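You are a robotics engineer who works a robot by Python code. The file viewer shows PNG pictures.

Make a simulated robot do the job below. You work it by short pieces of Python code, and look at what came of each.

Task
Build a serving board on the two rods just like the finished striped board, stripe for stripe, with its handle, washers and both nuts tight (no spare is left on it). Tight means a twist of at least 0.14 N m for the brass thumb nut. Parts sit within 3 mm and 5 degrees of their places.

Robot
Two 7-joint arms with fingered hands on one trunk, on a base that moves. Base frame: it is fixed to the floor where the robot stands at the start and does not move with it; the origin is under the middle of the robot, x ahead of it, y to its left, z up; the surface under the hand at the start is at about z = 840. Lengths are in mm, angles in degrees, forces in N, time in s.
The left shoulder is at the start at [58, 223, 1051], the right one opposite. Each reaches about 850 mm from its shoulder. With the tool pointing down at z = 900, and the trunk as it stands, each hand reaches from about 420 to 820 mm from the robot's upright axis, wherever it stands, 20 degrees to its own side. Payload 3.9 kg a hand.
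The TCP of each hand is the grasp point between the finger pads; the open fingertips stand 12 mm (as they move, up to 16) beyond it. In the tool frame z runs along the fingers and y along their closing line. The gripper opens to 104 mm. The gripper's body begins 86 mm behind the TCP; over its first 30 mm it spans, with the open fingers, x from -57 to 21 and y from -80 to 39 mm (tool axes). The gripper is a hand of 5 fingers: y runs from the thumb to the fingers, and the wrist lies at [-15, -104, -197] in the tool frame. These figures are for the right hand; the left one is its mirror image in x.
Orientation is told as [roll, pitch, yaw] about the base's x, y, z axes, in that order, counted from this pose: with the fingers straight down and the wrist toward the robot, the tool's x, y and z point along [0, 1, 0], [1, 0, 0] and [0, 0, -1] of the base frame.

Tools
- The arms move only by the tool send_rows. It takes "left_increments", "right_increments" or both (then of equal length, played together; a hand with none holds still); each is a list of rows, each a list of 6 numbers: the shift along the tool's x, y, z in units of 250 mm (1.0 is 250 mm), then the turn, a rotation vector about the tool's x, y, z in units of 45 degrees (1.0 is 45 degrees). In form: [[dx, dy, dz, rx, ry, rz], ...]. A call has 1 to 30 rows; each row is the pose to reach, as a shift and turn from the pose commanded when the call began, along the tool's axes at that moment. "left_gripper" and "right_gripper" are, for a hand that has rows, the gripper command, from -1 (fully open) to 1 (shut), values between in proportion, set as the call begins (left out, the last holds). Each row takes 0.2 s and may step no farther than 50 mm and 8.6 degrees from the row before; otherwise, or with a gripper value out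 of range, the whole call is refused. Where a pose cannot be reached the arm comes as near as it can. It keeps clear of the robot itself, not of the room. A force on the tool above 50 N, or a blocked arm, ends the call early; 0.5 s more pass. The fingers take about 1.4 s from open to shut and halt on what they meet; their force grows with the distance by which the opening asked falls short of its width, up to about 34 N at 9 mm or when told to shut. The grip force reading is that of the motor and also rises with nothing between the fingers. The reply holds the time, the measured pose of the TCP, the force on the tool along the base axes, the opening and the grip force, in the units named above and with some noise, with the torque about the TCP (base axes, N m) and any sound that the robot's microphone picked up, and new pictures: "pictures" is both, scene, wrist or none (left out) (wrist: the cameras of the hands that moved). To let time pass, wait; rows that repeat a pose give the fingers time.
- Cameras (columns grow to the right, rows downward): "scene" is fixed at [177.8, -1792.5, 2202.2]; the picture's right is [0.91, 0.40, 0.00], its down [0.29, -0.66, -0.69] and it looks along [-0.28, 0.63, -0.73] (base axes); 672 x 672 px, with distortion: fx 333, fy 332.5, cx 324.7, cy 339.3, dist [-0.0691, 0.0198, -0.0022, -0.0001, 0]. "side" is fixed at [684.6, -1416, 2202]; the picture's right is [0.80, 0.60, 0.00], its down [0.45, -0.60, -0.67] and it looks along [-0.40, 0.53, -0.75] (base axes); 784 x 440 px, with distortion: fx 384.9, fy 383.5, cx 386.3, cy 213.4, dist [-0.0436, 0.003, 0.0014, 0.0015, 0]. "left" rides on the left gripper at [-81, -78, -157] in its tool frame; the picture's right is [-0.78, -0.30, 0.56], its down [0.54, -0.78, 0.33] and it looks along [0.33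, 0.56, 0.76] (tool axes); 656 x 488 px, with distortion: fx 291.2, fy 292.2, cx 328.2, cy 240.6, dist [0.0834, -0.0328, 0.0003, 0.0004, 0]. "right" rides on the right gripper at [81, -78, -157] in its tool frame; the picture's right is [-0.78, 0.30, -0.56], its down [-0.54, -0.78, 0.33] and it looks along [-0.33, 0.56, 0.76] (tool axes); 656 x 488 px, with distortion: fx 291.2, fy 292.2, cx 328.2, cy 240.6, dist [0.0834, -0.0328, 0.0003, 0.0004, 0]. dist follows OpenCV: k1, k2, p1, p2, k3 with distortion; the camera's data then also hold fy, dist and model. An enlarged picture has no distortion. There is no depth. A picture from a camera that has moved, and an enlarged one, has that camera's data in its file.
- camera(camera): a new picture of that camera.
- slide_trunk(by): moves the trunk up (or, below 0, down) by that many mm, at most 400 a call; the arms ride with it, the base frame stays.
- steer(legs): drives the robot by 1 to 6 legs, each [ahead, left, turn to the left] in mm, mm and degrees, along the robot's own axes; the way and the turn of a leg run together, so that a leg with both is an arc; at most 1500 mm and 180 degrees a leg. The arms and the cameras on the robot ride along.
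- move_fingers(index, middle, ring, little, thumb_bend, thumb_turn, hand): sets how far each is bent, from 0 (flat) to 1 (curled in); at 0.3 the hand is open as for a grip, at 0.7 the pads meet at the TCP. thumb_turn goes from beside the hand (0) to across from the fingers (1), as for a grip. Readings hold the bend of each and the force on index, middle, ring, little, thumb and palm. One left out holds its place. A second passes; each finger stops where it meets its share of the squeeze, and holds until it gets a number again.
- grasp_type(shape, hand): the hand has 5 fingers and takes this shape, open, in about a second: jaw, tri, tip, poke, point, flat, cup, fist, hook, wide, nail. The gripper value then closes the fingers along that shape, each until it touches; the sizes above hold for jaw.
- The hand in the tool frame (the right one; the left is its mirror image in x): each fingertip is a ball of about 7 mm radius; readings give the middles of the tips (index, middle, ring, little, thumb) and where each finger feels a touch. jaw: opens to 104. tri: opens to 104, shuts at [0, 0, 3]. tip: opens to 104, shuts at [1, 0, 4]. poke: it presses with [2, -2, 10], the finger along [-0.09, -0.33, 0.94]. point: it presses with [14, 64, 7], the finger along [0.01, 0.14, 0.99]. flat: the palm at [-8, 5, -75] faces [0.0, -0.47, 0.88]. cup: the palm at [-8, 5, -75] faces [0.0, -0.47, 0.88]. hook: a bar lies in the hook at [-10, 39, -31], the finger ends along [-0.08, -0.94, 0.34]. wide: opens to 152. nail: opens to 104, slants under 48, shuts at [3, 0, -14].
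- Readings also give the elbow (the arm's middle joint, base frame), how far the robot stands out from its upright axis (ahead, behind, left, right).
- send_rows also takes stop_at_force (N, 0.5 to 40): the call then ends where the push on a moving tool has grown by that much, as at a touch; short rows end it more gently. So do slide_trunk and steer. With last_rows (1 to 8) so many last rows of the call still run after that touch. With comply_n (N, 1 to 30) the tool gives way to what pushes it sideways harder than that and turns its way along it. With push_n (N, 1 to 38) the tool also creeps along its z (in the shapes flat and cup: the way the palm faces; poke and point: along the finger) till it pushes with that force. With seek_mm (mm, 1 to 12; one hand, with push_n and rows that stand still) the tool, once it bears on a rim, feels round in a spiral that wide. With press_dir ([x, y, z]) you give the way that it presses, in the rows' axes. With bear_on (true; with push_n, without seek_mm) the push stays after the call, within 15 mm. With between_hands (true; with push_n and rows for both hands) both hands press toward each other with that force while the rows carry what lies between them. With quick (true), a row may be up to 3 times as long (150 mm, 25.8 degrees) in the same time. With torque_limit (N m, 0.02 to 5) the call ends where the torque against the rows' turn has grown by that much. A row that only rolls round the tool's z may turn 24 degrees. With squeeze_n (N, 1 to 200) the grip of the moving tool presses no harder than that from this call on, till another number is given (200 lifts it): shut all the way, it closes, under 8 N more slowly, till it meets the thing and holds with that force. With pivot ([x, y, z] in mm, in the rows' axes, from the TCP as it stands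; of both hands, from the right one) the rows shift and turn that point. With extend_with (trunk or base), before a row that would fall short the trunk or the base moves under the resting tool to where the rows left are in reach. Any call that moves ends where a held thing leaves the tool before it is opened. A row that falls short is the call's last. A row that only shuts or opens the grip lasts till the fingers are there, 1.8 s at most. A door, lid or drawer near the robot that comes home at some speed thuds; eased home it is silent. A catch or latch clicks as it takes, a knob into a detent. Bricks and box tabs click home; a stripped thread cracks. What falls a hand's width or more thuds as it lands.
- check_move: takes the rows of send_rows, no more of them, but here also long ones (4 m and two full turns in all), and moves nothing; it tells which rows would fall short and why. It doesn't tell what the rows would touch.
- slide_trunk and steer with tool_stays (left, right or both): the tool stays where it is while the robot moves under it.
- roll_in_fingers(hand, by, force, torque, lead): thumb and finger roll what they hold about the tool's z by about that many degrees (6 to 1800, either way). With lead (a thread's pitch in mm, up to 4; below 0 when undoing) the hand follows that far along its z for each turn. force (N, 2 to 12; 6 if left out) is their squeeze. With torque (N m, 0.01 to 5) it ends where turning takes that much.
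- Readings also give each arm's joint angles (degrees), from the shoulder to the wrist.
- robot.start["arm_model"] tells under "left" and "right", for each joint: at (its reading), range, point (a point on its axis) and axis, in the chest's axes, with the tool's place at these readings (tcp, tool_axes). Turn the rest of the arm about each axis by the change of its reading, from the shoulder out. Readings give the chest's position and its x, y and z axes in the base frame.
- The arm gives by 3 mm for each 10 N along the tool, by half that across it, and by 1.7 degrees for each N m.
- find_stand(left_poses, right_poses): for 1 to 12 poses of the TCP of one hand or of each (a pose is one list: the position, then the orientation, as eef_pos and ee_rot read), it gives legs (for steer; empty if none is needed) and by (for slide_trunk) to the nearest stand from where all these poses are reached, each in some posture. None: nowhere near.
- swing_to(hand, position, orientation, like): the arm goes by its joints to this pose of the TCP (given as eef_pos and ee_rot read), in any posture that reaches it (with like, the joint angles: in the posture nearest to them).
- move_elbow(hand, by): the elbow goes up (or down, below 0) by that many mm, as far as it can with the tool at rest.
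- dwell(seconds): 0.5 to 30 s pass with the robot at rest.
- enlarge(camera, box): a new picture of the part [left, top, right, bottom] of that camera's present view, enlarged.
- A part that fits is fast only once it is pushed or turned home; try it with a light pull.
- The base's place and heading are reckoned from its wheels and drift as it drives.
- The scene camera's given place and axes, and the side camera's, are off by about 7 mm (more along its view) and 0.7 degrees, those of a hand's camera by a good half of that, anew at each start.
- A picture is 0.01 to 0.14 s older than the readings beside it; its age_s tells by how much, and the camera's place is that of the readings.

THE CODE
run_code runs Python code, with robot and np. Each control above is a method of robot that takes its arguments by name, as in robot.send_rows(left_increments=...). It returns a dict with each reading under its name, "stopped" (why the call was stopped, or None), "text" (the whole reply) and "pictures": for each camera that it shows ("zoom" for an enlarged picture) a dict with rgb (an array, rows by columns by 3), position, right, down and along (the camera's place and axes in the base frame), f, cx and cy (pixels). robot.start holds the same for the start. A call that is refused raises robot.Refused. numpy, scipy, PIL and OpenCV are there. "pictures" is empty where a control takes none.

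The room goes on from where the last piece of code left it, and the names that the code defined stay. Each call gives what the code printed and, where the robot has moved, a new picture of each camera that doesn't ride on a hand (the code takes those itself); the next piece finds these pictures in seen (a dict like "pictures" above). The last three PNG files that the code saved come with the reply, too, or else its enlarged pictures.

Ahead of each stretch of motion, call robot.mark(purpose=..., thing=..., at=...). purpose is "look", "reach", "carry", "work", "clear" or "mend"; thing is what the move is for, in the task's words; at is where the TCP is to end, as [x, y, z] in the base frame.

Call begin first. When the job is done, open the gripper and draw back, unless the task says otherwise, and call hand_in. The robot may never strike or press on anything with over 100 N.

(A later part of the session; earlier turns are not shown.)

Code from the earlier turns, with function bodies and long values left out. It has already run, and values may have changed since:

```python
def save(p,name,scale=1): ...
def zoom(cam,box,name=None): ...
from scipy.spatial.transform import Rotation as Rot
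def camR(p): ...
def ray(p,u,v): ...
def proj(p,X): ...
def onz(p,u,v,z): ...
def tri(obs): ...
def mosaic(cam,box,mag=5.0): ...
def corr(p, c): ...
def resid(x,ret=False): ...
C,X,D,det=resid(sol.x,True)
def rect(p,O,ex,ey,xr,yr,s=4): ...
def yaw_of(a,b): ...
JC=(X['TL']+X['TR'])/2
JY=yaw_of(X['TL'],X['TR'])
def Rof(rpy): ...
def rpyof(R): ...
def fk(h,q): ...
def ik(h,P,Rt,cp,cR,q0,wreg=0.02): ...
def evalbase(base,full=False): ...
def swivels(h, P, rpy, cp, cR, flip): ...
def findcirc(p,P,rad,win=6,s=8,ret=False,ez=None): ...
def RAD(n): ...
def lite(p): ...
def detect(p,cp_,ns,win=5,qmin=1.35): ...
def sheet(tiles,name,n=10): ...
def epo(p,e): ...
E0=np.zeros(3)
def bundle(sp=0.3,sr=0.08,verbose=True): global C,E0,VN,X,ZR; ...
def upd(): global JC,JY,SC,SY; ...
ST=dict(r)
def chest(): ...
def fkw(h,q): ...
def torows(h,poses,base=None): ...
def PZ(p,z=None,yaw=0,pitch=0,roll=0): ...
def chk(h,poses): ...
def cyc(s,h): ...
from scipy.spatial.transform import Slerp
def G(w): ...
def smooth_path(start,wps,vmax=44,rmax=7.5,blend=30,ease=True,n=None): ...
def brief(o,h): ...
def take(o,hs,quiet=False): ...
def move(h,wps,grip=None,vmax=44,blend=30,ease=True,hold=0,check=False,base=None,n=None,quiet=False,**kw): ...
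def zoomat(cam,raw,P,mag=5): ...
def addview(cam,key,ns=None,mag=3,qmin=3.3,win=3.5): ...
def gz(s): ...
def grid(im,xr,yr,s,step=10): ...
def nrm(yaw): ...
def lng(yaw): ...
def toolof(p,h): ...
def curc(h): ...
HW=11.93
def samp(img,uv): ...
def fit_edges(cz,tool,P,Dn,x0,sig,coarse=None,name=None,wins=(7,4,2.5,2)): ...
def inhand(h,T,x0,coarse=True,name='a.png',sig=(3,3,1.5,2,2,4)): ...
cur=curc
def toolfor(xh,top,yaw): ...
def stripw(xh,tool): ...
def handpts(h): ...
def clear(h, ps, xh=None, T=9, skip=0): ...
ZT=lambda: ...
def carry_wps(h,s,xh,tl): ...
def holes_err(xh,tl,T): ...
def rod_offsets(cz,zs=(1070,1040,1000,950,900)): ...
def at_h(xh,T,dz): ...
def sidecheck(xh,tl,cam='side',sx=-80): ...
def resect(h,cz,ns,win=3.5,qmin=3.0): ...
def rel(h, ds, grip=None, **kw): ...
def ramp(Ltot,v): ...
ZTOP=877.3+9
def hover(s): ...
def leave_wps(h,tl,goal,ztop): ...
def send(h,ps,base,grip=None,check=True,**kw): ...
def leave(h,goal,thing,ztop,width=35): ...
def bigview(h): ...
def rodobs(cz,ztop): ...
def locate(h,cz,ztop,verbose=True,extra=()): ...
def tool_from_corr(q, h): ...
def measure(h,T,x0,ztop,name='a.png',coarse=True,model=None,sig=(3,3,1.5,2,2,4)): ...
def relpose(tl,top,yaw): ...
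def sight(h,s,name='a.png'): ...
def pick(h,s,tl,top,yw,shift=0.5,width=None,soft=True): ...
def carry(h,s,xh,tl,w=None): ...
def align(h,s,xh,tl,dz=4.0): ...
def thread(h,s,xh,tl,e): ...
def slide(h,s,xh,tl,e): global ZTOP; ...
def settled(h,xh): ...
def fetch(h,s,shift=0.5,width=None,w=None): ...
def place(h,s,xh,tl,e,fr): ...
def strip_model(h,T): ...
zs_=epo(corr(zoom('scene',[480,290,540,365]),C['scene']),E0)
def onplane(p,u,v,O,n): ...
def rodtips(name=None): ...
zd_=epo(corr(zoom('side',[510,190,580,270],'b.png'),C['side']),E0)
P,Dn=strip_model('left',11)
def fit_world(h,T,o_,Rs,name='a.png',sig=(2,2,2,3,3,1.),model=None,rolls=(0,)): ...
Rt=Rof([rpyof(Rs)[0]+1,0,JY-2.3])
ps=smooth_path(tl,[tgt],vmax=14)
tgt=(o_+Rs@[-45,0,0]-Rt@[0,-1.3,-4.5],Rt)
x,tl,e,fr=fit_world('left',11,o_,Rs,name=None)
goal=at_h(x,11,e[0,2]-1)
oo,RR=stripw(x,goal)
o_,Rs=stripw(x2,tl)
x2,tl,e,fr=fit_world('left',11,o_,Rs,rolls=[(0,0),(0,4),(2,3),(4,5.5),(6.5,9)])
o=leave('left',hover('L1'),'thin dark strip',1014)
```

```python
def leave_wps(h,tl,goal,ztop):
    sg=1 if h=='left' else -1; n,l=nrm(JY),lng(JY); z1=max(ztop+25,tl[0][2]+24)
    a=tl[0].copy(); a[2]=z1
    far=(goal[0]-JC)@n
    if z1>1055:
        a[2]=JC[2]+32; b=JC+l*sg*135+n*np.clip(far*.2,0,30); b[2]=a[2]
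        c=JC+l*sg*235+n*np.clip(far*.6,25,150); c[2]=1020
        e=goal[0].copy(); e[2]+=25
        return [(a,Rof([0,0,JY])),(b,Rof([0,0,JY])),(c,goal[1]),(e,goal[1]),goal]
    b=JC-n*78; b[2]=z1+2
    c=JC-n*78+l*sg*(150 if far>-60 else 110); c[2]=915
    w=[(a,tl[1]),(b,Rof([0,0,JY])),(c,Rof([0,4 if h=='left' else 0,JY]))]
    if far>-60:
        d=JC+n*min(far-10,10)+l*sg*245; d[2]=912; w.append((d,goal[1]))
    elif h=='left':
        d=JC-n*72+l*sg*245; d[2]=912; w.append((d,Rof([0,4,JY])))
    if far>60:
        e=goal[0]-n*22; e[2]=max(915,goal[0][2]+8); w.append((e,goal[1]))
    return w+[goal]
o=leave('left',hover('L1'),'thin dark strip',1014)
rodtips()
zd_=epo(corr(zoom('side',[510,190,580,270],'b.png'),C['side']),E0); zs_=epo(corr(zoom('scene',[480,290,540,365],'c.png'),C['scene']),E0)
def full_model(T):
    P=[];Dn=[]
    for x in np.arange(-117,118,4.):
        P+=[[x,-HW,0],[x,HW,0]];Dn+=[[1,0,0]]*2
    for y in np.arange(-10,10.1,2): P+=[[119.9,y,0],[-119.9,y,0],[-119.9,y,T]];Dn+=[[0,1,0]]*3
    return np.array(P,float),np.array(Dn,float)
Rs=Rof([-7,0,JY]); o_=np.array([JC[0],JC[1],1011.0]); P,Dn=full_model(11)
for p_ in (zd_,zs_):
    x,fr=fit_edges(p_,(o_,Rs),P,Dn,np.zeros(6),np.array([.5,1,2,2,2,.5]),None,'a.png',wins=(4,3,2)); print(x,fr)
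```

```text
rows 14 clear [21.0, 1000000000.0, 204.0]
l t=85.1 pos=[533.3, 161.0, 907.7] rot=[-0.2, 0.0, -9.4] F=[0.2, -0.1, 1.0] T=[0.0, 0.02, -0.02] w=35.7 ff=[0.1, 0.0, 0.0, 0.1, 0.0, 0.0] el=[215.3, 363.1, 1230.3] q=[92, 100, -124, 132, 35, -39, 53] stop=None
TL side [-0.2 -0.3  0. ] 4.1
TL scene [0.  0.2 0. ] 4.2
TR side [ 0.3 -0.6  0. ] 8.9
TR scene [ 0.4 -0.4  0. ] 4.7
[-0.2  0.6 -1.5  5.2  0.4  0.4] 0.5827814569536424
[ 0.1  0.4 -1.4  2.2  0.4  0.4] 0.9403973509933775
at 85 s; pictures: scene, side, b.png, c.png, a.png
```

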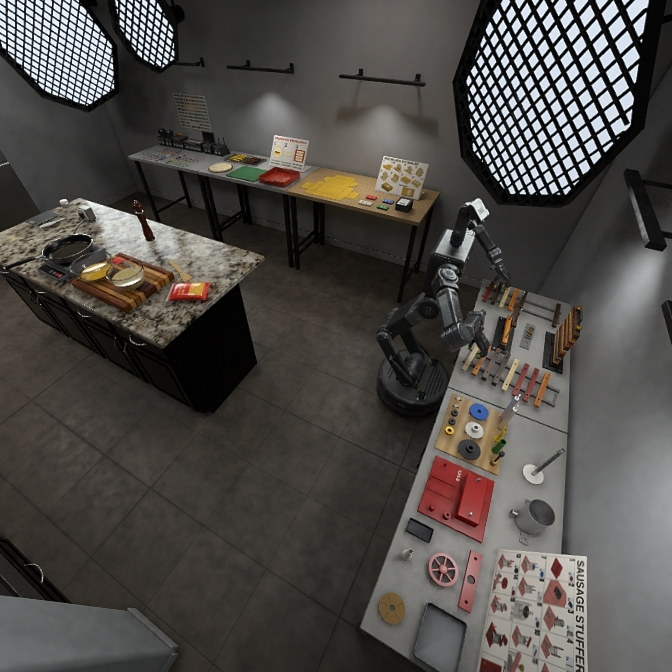

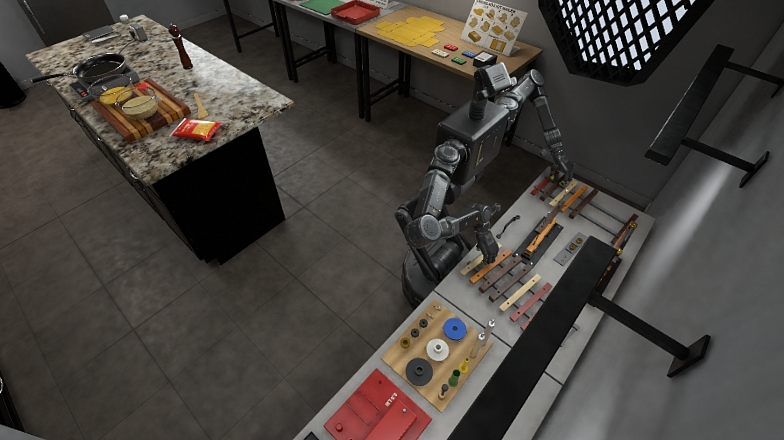

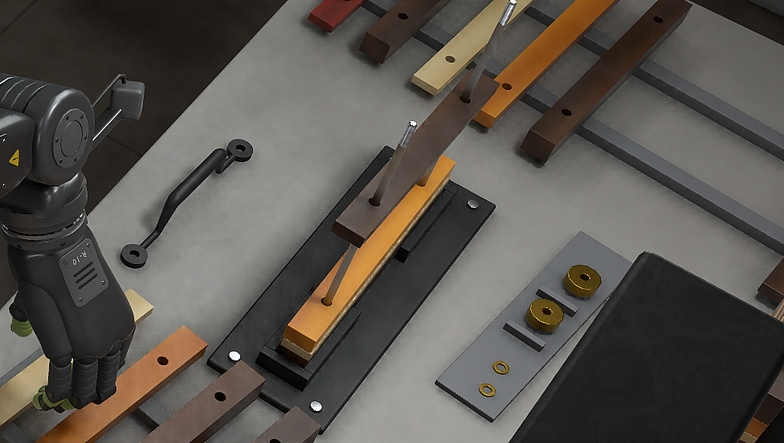

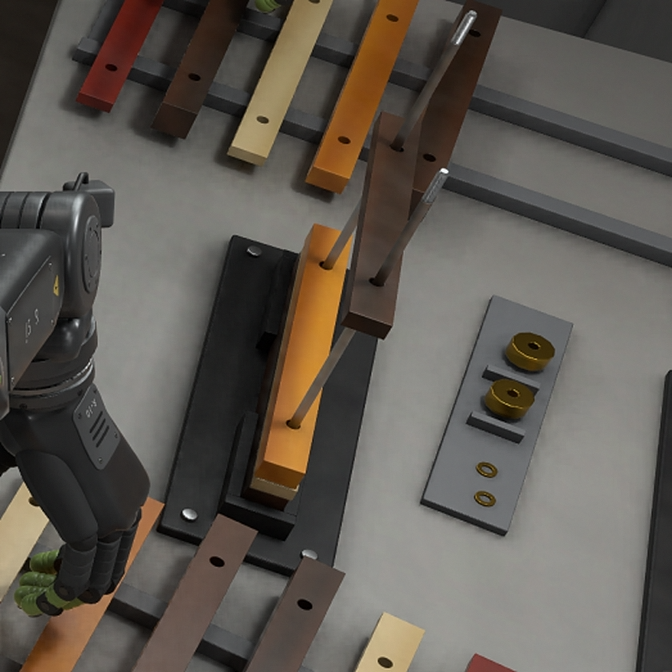

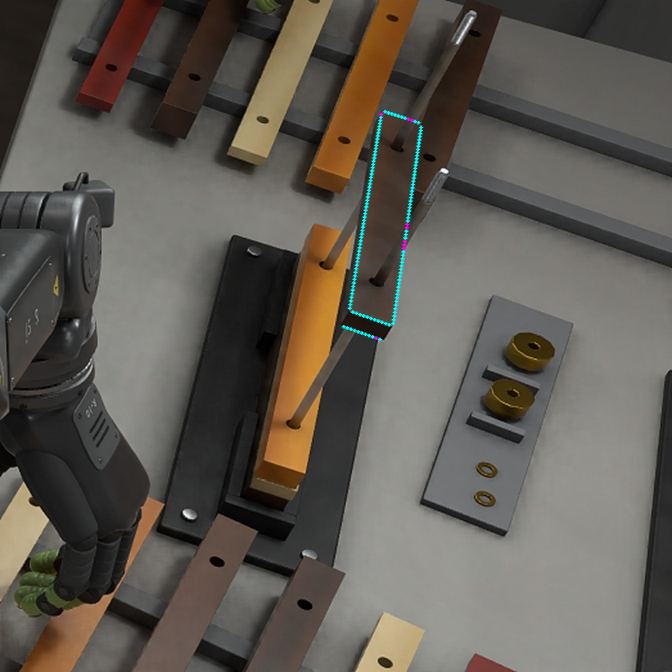

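```python
o_=np.array([JC[0]+.4,JC[1],1012.4]); Rs=Rof([-6.6,0,JY])
Rg=Rof([7,0,JY+1]); pre=(o_+Rs@[-140,0,0]+[0,0,-4],Rg)
tl=cur('right')
w=[PZ([500,-430,915],None,-12,pitch=10),PZ([560,-395,945],None,-8,pitch=4,roll=3),(pre[0]-lng(JY)*25,Rg),pre]
ps=smooth_path(tl,w,blend=40); print(clear('right',[tl]+ps))
robot.mark(purpose='mend',thing='thin dark strip',at=pre[0].round(1).tolist())
o=send('right',ps,tl)
def end_model(T):
    P=[];Dn=[]
    for x in np.arange(-117,60,3.):
        P+=[[x,-HW,0],[x,HW,0],[x,-HW,T]];Dn+=[[1,0,0]]*3
    for y in np.arange(-10,10.1,1.5): P+=[[-119.9,y,0]];Dn+=[[0,1,0]]
    return np.array(P,float),np.array(Dn,float)
x,tl,e,fr=fit_world('right',11,o_,Rs,model=end_model(11),sig=(1,1,1.5,2,.7,.4))
```

```text
[43.0, 1000000000.0, 208.0]
r t=87.7 pos=[593.1, -332.2, 1022.8] rot=[7.2, 0.1, -3.9] F=[-0.4, -0.3, 0.5] T=[-0.01, -0.03, 0.02] w=35.6 ff=[0.0, 0.1, 0.0, 0.0, 0.0, 0.1] el=[409.5, -654.5, 1255.0] q=[93, 47, -100, 131, 50, -74, 93] stop=None
  locate shift [-0.46, 0.3, -0.59] rot [-0.08, 0.02, -0.02] circles 10 / 10 rod {'TL': (5, 5), 'TR': (14, 16)}
  inhand [136.0, 1.9, 29.8, 0.8, -13.9, 1.5] 0.95 holes [[1.4, -1.4, -119.3], [0.2, -0.4, -100.4]] [-6.8, 1.0, -5.4]
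at 88 s; pictures: scene, side, a.png
```

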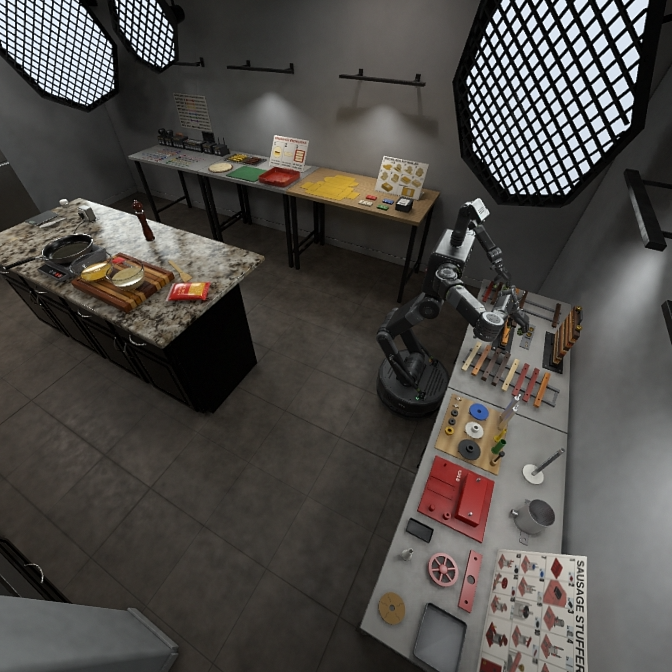

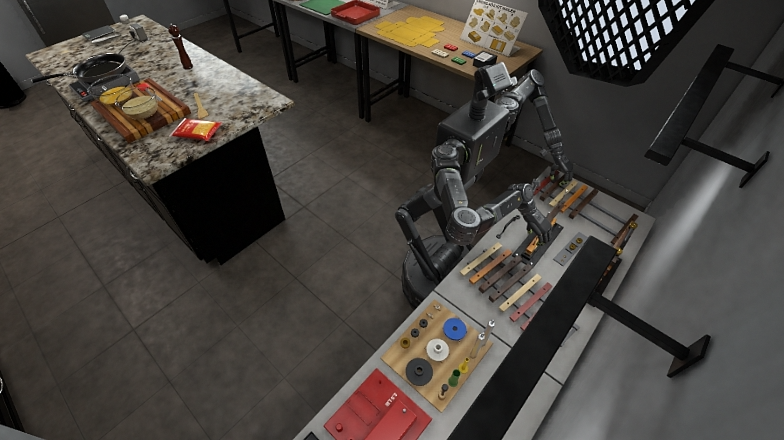

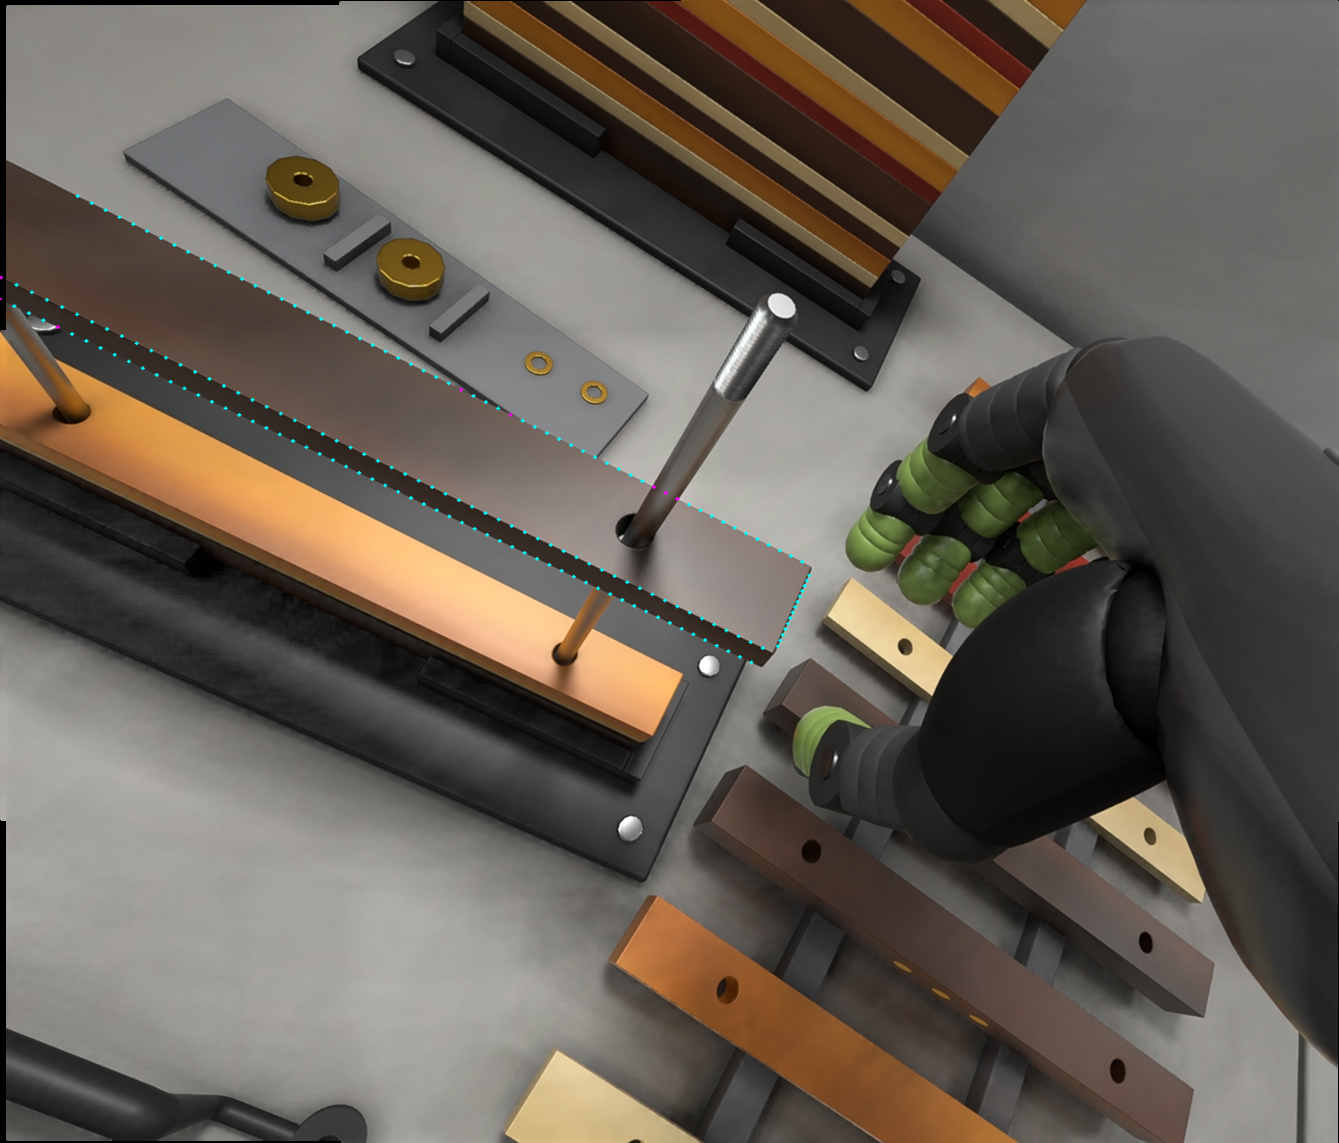

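```python
o_,Rs=stripw(x,tl)
gp=(o_+Rs@[-104,0,0]-Rg@[0,-0.5,-1.8],Rg); print(gp[0],clear('right',[tl,gp,(gp[0]-[0,0,110],Rg)]))
robot.mark(purpose='mend',thing='thin dark strip',at=gp[0].round(1).tolist())
o=send('right',smooth_path(tl,[gp],vmax=14),tl)
x,tl,e,fr=fit_world('right',11,o_,Rs,model=end_model(11),sig=(1,1,1.5,2,.7,.4),name=None)
o_,Rs=stripw(x,tl); gp=(o_+Rs@[-104,0,0]-Rg@[0,-0.5,-1.8],Rg); print(gp[0]-tl[0])
o=send('right',[gp]*4,tl,grip=1,squeeze_n=32); print(ST['right_fingertips'])
x,tl,e,fr=fit_world('right',11,o_,Rs,model=end_model(11),sig=(1,1,1.5,2,.7,.4))
```

```text
[ 594.1 -296.6 1021.2] [14.0, 1000000000.0, 206.0]
r t=89.0 pos=[595.5, -294.6, 1020.9] rot=[7.1, 0.1, -3.9] F=[0.0, -0.3, -0.6] T=[0.04, -0.03, 0.04] w=35.6 ff=[0.0, 0.0, 0.0, 0.1, 0.1, 0.0] el=[437.1, -626.1, 1251.7] q=[92, 40, -98, 129, 49, -78, 97] stop=None
  locate shift [0.1, 0.13, 0.93] rot [0.02, -0.03, -0.06] circles 8 / 9 rod {'TL': (10, 12), 'TR': (13, 16)}
  inhand [99.9, 2.4, 23.9, 0.8, -13.7, 1.4] 0.97 holes [[1.2, -1.8, -119.1], [0.2, -0.8, -100.6]] [-6.6, 1.0, -5.4]
[ 0.5 -1.  -1.1]
r t=90.3 pos=[596.3, -297.4, 1019.2] rot=[6.8, -0.5, -3.5] F=[-1.1, -0.5, -0.1] T=[0.03, -0.01, 0.03] w=19.5 ff=[11.6, 8.4, 0.0, 0.1, 20.2, 0.0] el=[439.2, -625.6, 1251.1] q=[92, 40, -99, 129, 48, -78, 96] stop=None
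[[6.2, 17.7, 5.3], [-11.0, 17.2, 3.9], [-27.3, 10.3, 0.5], [-43.5, 12.5, -12.6], [-0.1, -15.4, 2.5]]
  locate shift [-6.3, 0.37, -3.06] rot [0.8, 0.34, -0.01] circles 5 / 7 rod {'TL': (9, 13), 'TR': (14, 16)}
  inhand [101.4, 5.6, 21.8, 2.1, -13.2, 1.8] 0.9 holes [[1.3, -1.9, -119.8], [1.1, -1.0, -101.7]] [-6.5, 0.7, -5.0]
at 90 s; pictures: scene, side, a.png
```

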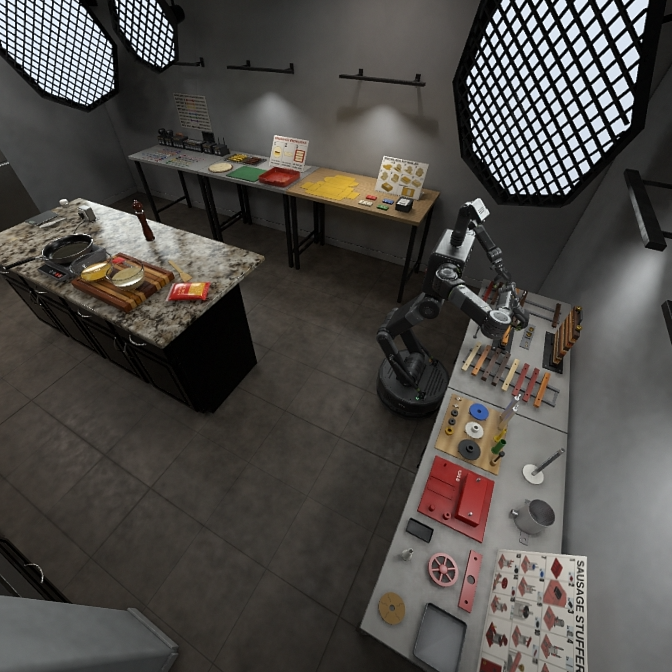

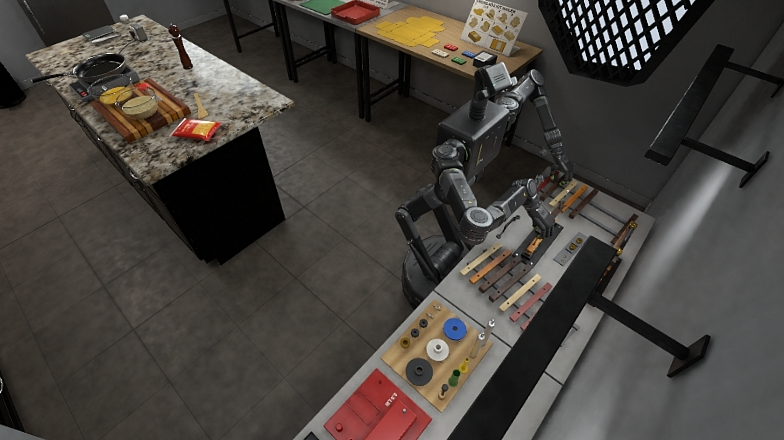

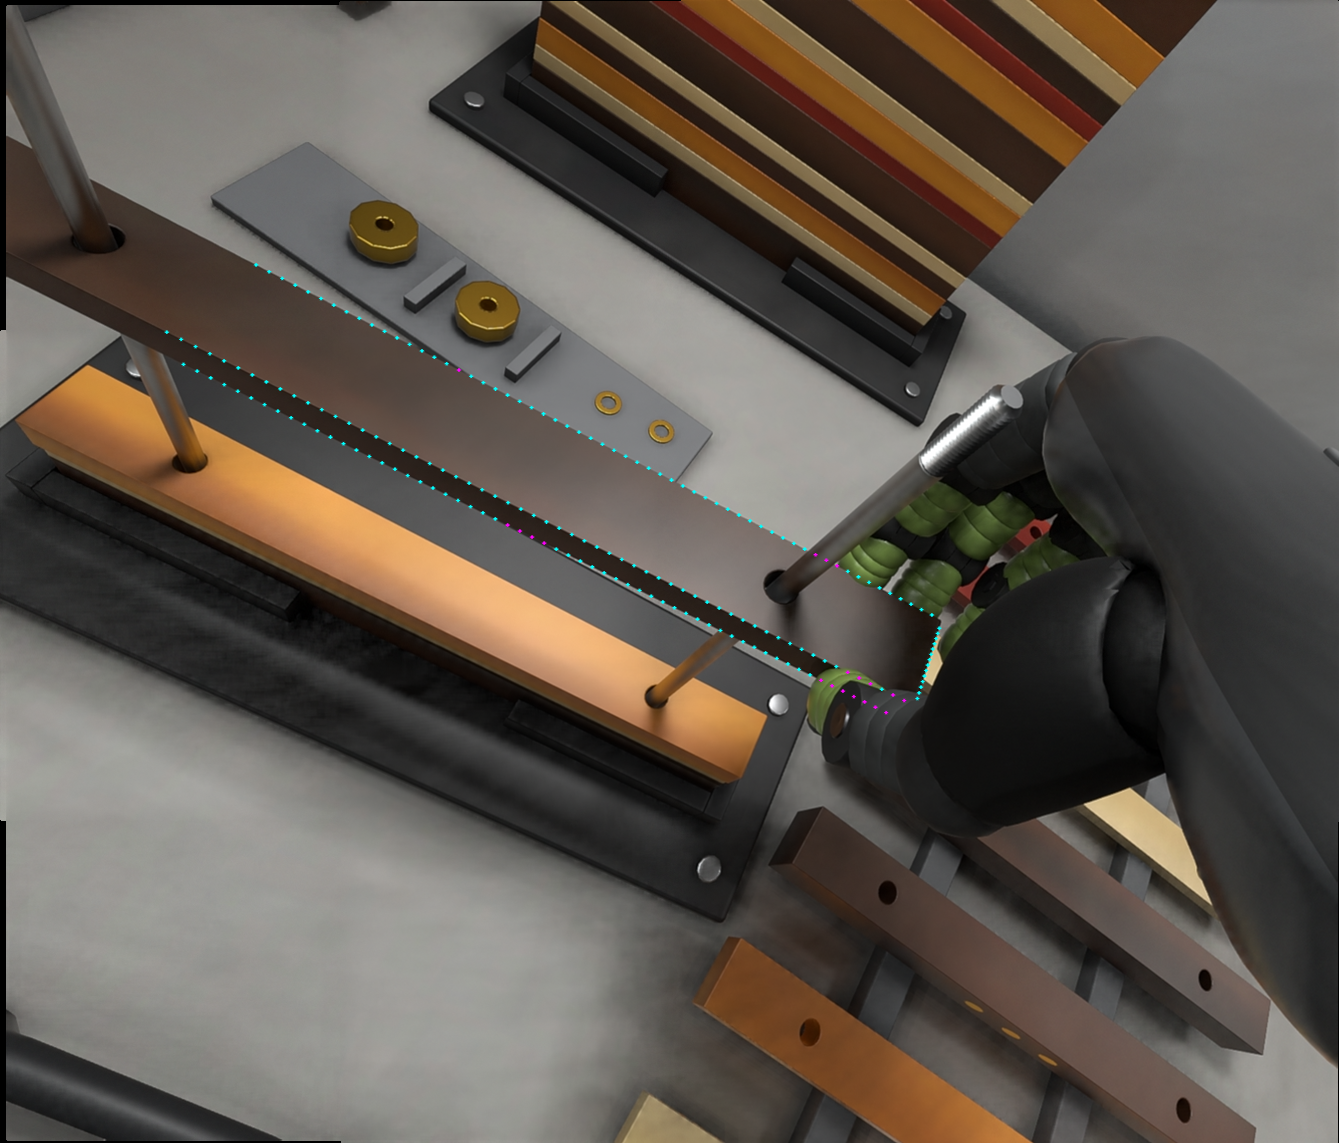

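```python
robot.mark(purpose='mend',thing='thin dark strip',at=[592,-297,1005])
o=rel('right',[[-2.6,0.2,0]]+[[-2.6,0.2,-1.5*i] for i in range(1,11)],stop_at_force=30); print(ST['right_fingertips'])
x,tl,e,fr=fit_world('right',11,o_,Rs,model=end_model(11),sig=(1,1,3,2,3,.4),rolls=[(0,0),(0,-5),(0,-10),(0,-14),(2,-5),(2,-10),(4,-7),(4,-5)]); rodtips()
```

```text
r t=92.9 pos=[593.4, -296.9, 1004.3] rot=[6.8, -0.5, -3.5] F=[0.5, 1.0, 0.1] T=[0.01, 0.01, 0.02] w=16.3 ff=[17.0, 11.5, 0.1, 0.1, 28.7, 0.0] el=[437.0, -627.1, 1240.7] q=[90, 40, -100, 129, 45, -77, 97] stop=None
[[6.2, 17.7, 5.3], [-11.3, 18.4, 3.9], [-27.3, 10.3, 0.5], [-43.5, 12.5, -12.6], [0.4, -15.4, 2.0]]
  locate shift [-0.84, 0.18, -0.77] rot [-0.01, 0.02, -0.04] circles 7 / 7 rod {'TL': (8, 11), 'TR': (13, 14)}
  inhand [101.6, 6.3, 19.5, 2.8, -11.9, 1.6] 0.91 holes [[1.3, -1.7, -129.6], [1.5, -1.2, -115.5]] [-5.1, 2.3, -5.0]
TL side [ 0.1 -0.5  0. ] 4.0
TL scene [0.3 0.1 0. ] 4.1
TR side [ 0.5 -0.9  0. ] 7.6
TR scene [ 0.6 -0.6  0. ] 4.3
at 93 s; pictures: scene, side, a.png
```

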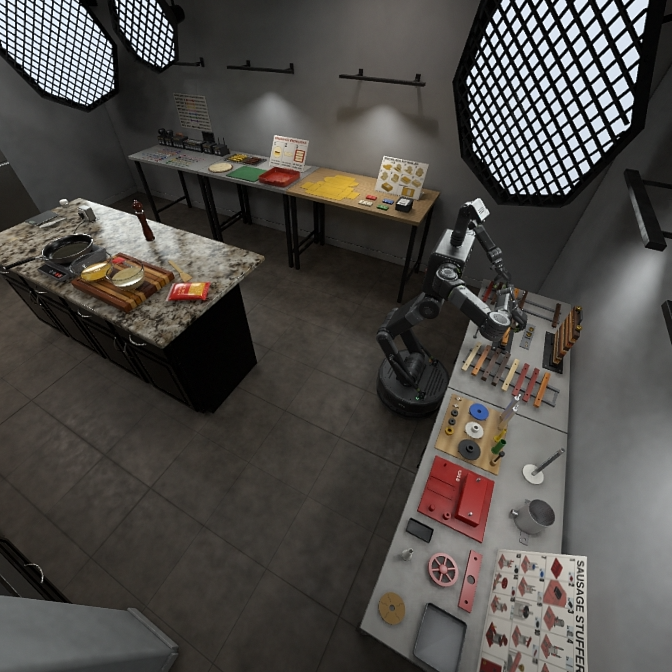

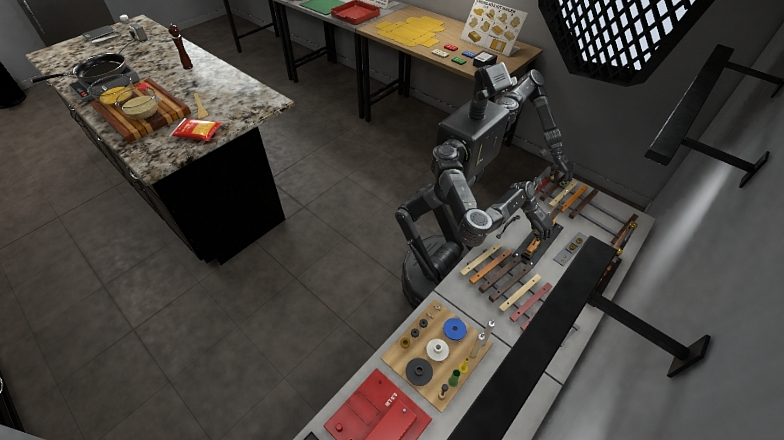

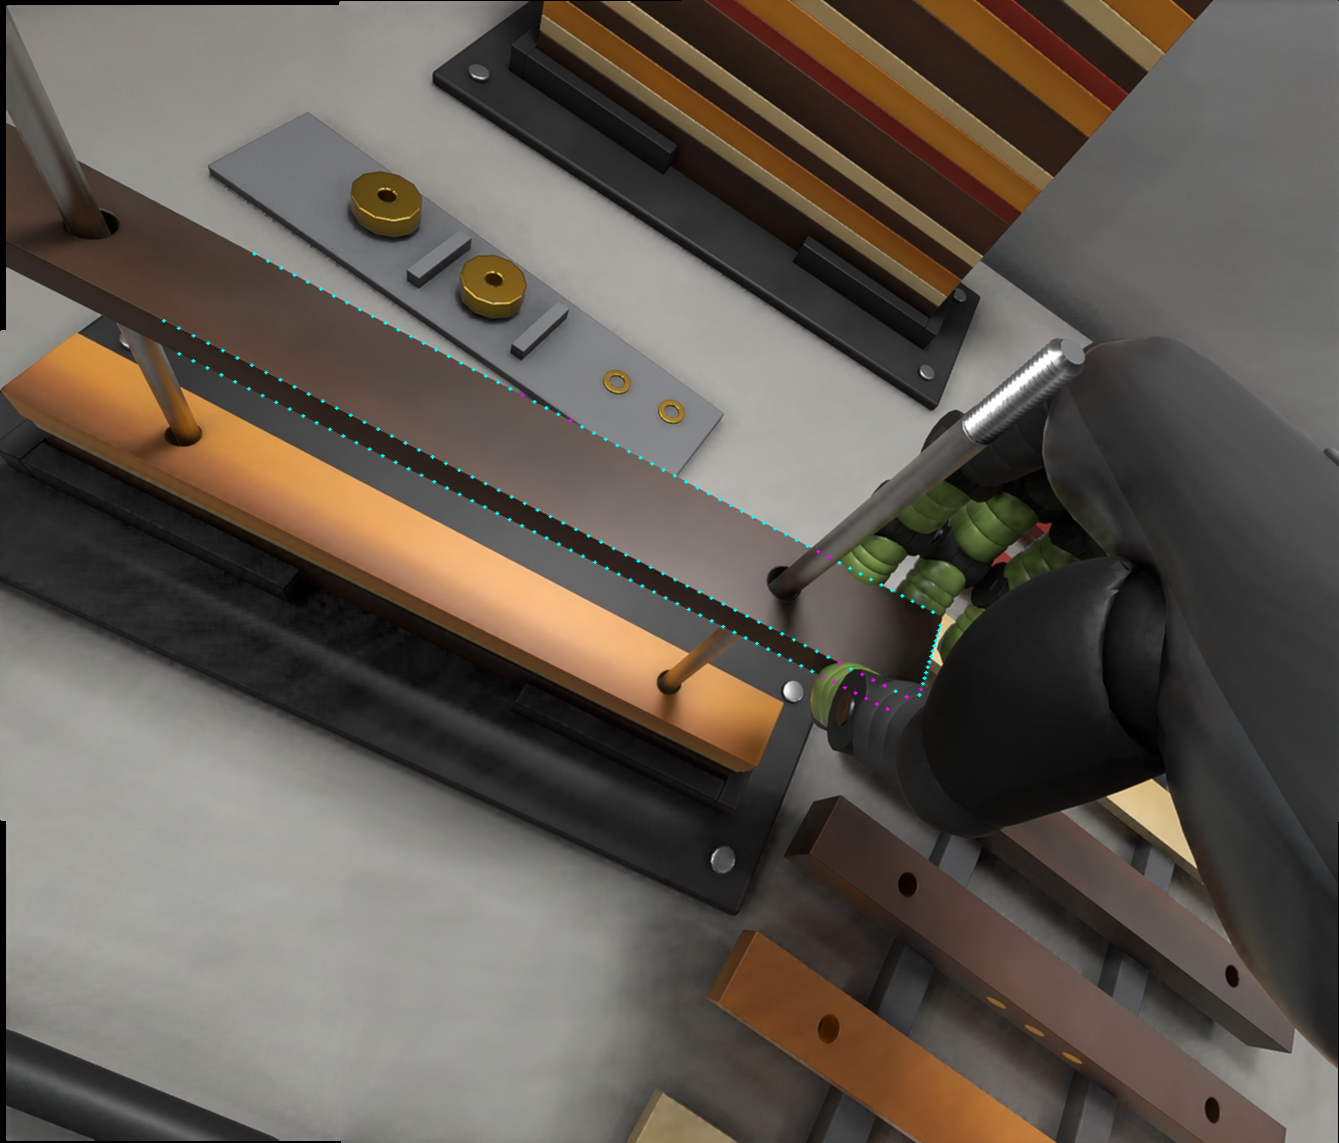

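```python
robot.mark(purpose='mend',thing='thin dark strip',at=[593,-297,910])
Rg2=Rot.from_rotvec(nrm(JY)*np.radians(3.5)).as_matrix()@tl[1]
ps=[(tl[0]+[-0.6*min(1,z/15),0,-z],Slerp([0,1],Rot.from_matrix([tl[1],Rg2]))(min(1,z/25)).as_matrix()) for z in list(np.arange(5,91,5))+[92,94,96,98]]
o=send('right',ps,tl,stop_at_force=5)
x,tl,e,fr=fit_world('right',11,np.array([JC[0],JC[1],ZTOP+11]),Rof([0,0,JY]),model=end_model(11),sig=(1,1,3,2,3,.4),rolls=[(0,0),(0,3),(2,3),(-2,3)]); print(e[:,2]+JC[2]-ZTOP)
```

```text
r t=97.7 pos=[592.0, -296.1, 906.6] rot=[10.3, -0.4, -3.6] F=[0.6, 0.0, 3.6] T=[0.03, -0.04, 0.05] w=17.7 ff=[18.8, 15.1, 0.0, 0.0, 29.4, 0.1] el=[428.6, -626.2, 1178.3] q=[78, 40, -106, 124, 28, -68, 102] stop=None
  locate shift [-0.24, 1.01, 0.06] rot [-0.13, 0.05, -0.02] circles 5 / 6 rod {'TL': (3, 4), 'TR': (15, 16)}
  inhand [113.1, -1.3, 0.6, 1.9, -13.4, 3.3] 0.72 holes [[-3.9, 6.9, -197.0], [-9.0, 7.1, -188.0]] [-3.2, 1.8, -6.8]
[11.3 20.3]
at 98 s; pictures: scene, side, a.png
```

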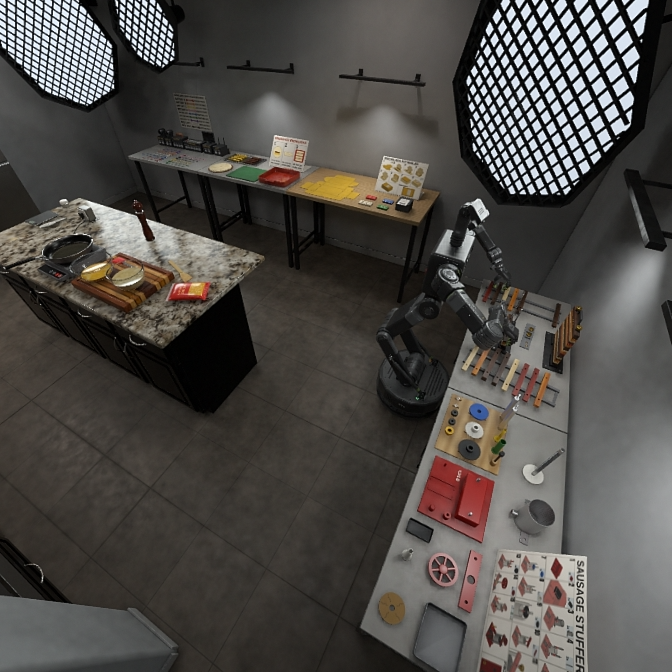

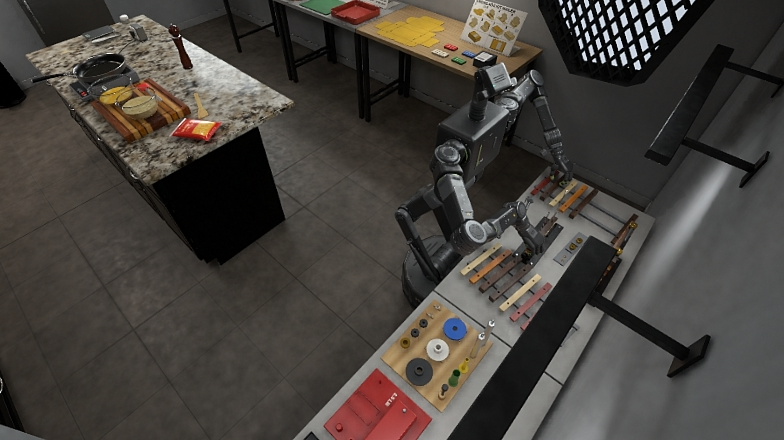

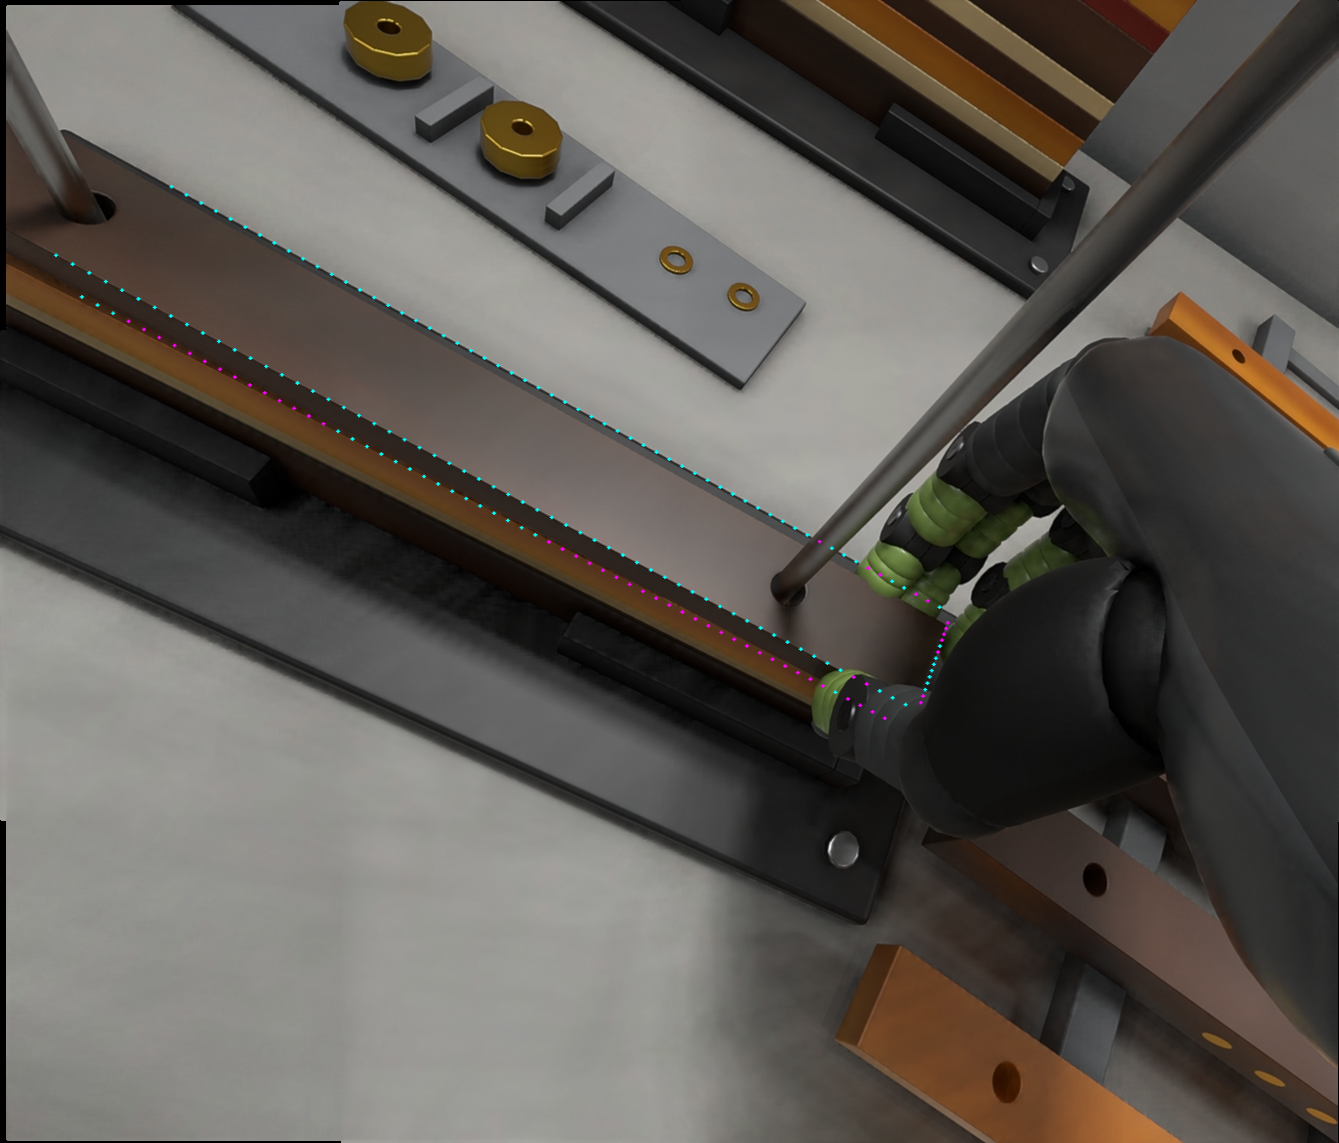

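```python
ZTOP=877.3+9+15+11
goal=hover('R0'); tl=cur('right')
w=[(tl[0]-lng(JY)*30+[0,0,10],tl[1]),PZ([540,-385,920],None,-9,pitch=5,roll=4),PZ([480,-425,908],None,-13,pitch=12),goal]
ps=smooth_path(tl,w,blend=25); print(clear('right',[tl]+ps))
robot.mark(purpose='clear',thing='thin dark strip',at=goal[0].round(1).tolist())
o=send('right',[tl]+ps,tl,grip=G(35)); rodtips()
zoom('side',[510,205,580,270],'b.png'); zs_=epo(corr(zoom('scene',[485,305,530,360],'c.png'),C['scene']),E0)
P,Dn=full_model(11); x,fr=fit_edges(zs_,(np.array([JC[0],JC[1],ZTOP]),Rof([0,0,JY])),P,Dn,np.zeros(6),np.array([.7,1,2,.5,2,.5]),None,'a.png',wins=(4,3,2)); print(x,fr)
```

```text
[16.0, 1000000000.0, 209.0]
r t=100.8 pos=[446.3, -440.5, 893.3] rot=[0.0, 13.2, -14.1] F=[-1.0, 0.4, 0.1] T=[0.02, 0.03, -0.01] w=35.4 ff=[0.0, 0.0, 0.1, 0.0, 0.1, 0.0] el=[299.2, -716.2, 1204.9] q=[77, 68, -114, 143, 33, -75, 97] stop=None
TL side [ 0.  -0.6  0. ] 4.0
TL scene [0.2 0.  0. ] 4.2
TR side [ 0.1 -0.9  0. ] 10.3
TR scene [ 0.2 -0.5  0. ] 4.7
[ 0.1  0.7  1.2  1.1 -0.   0.6] 0.9072847682119205
at 101 s; pictures: scene, side, b.png, c.png, a.png
```

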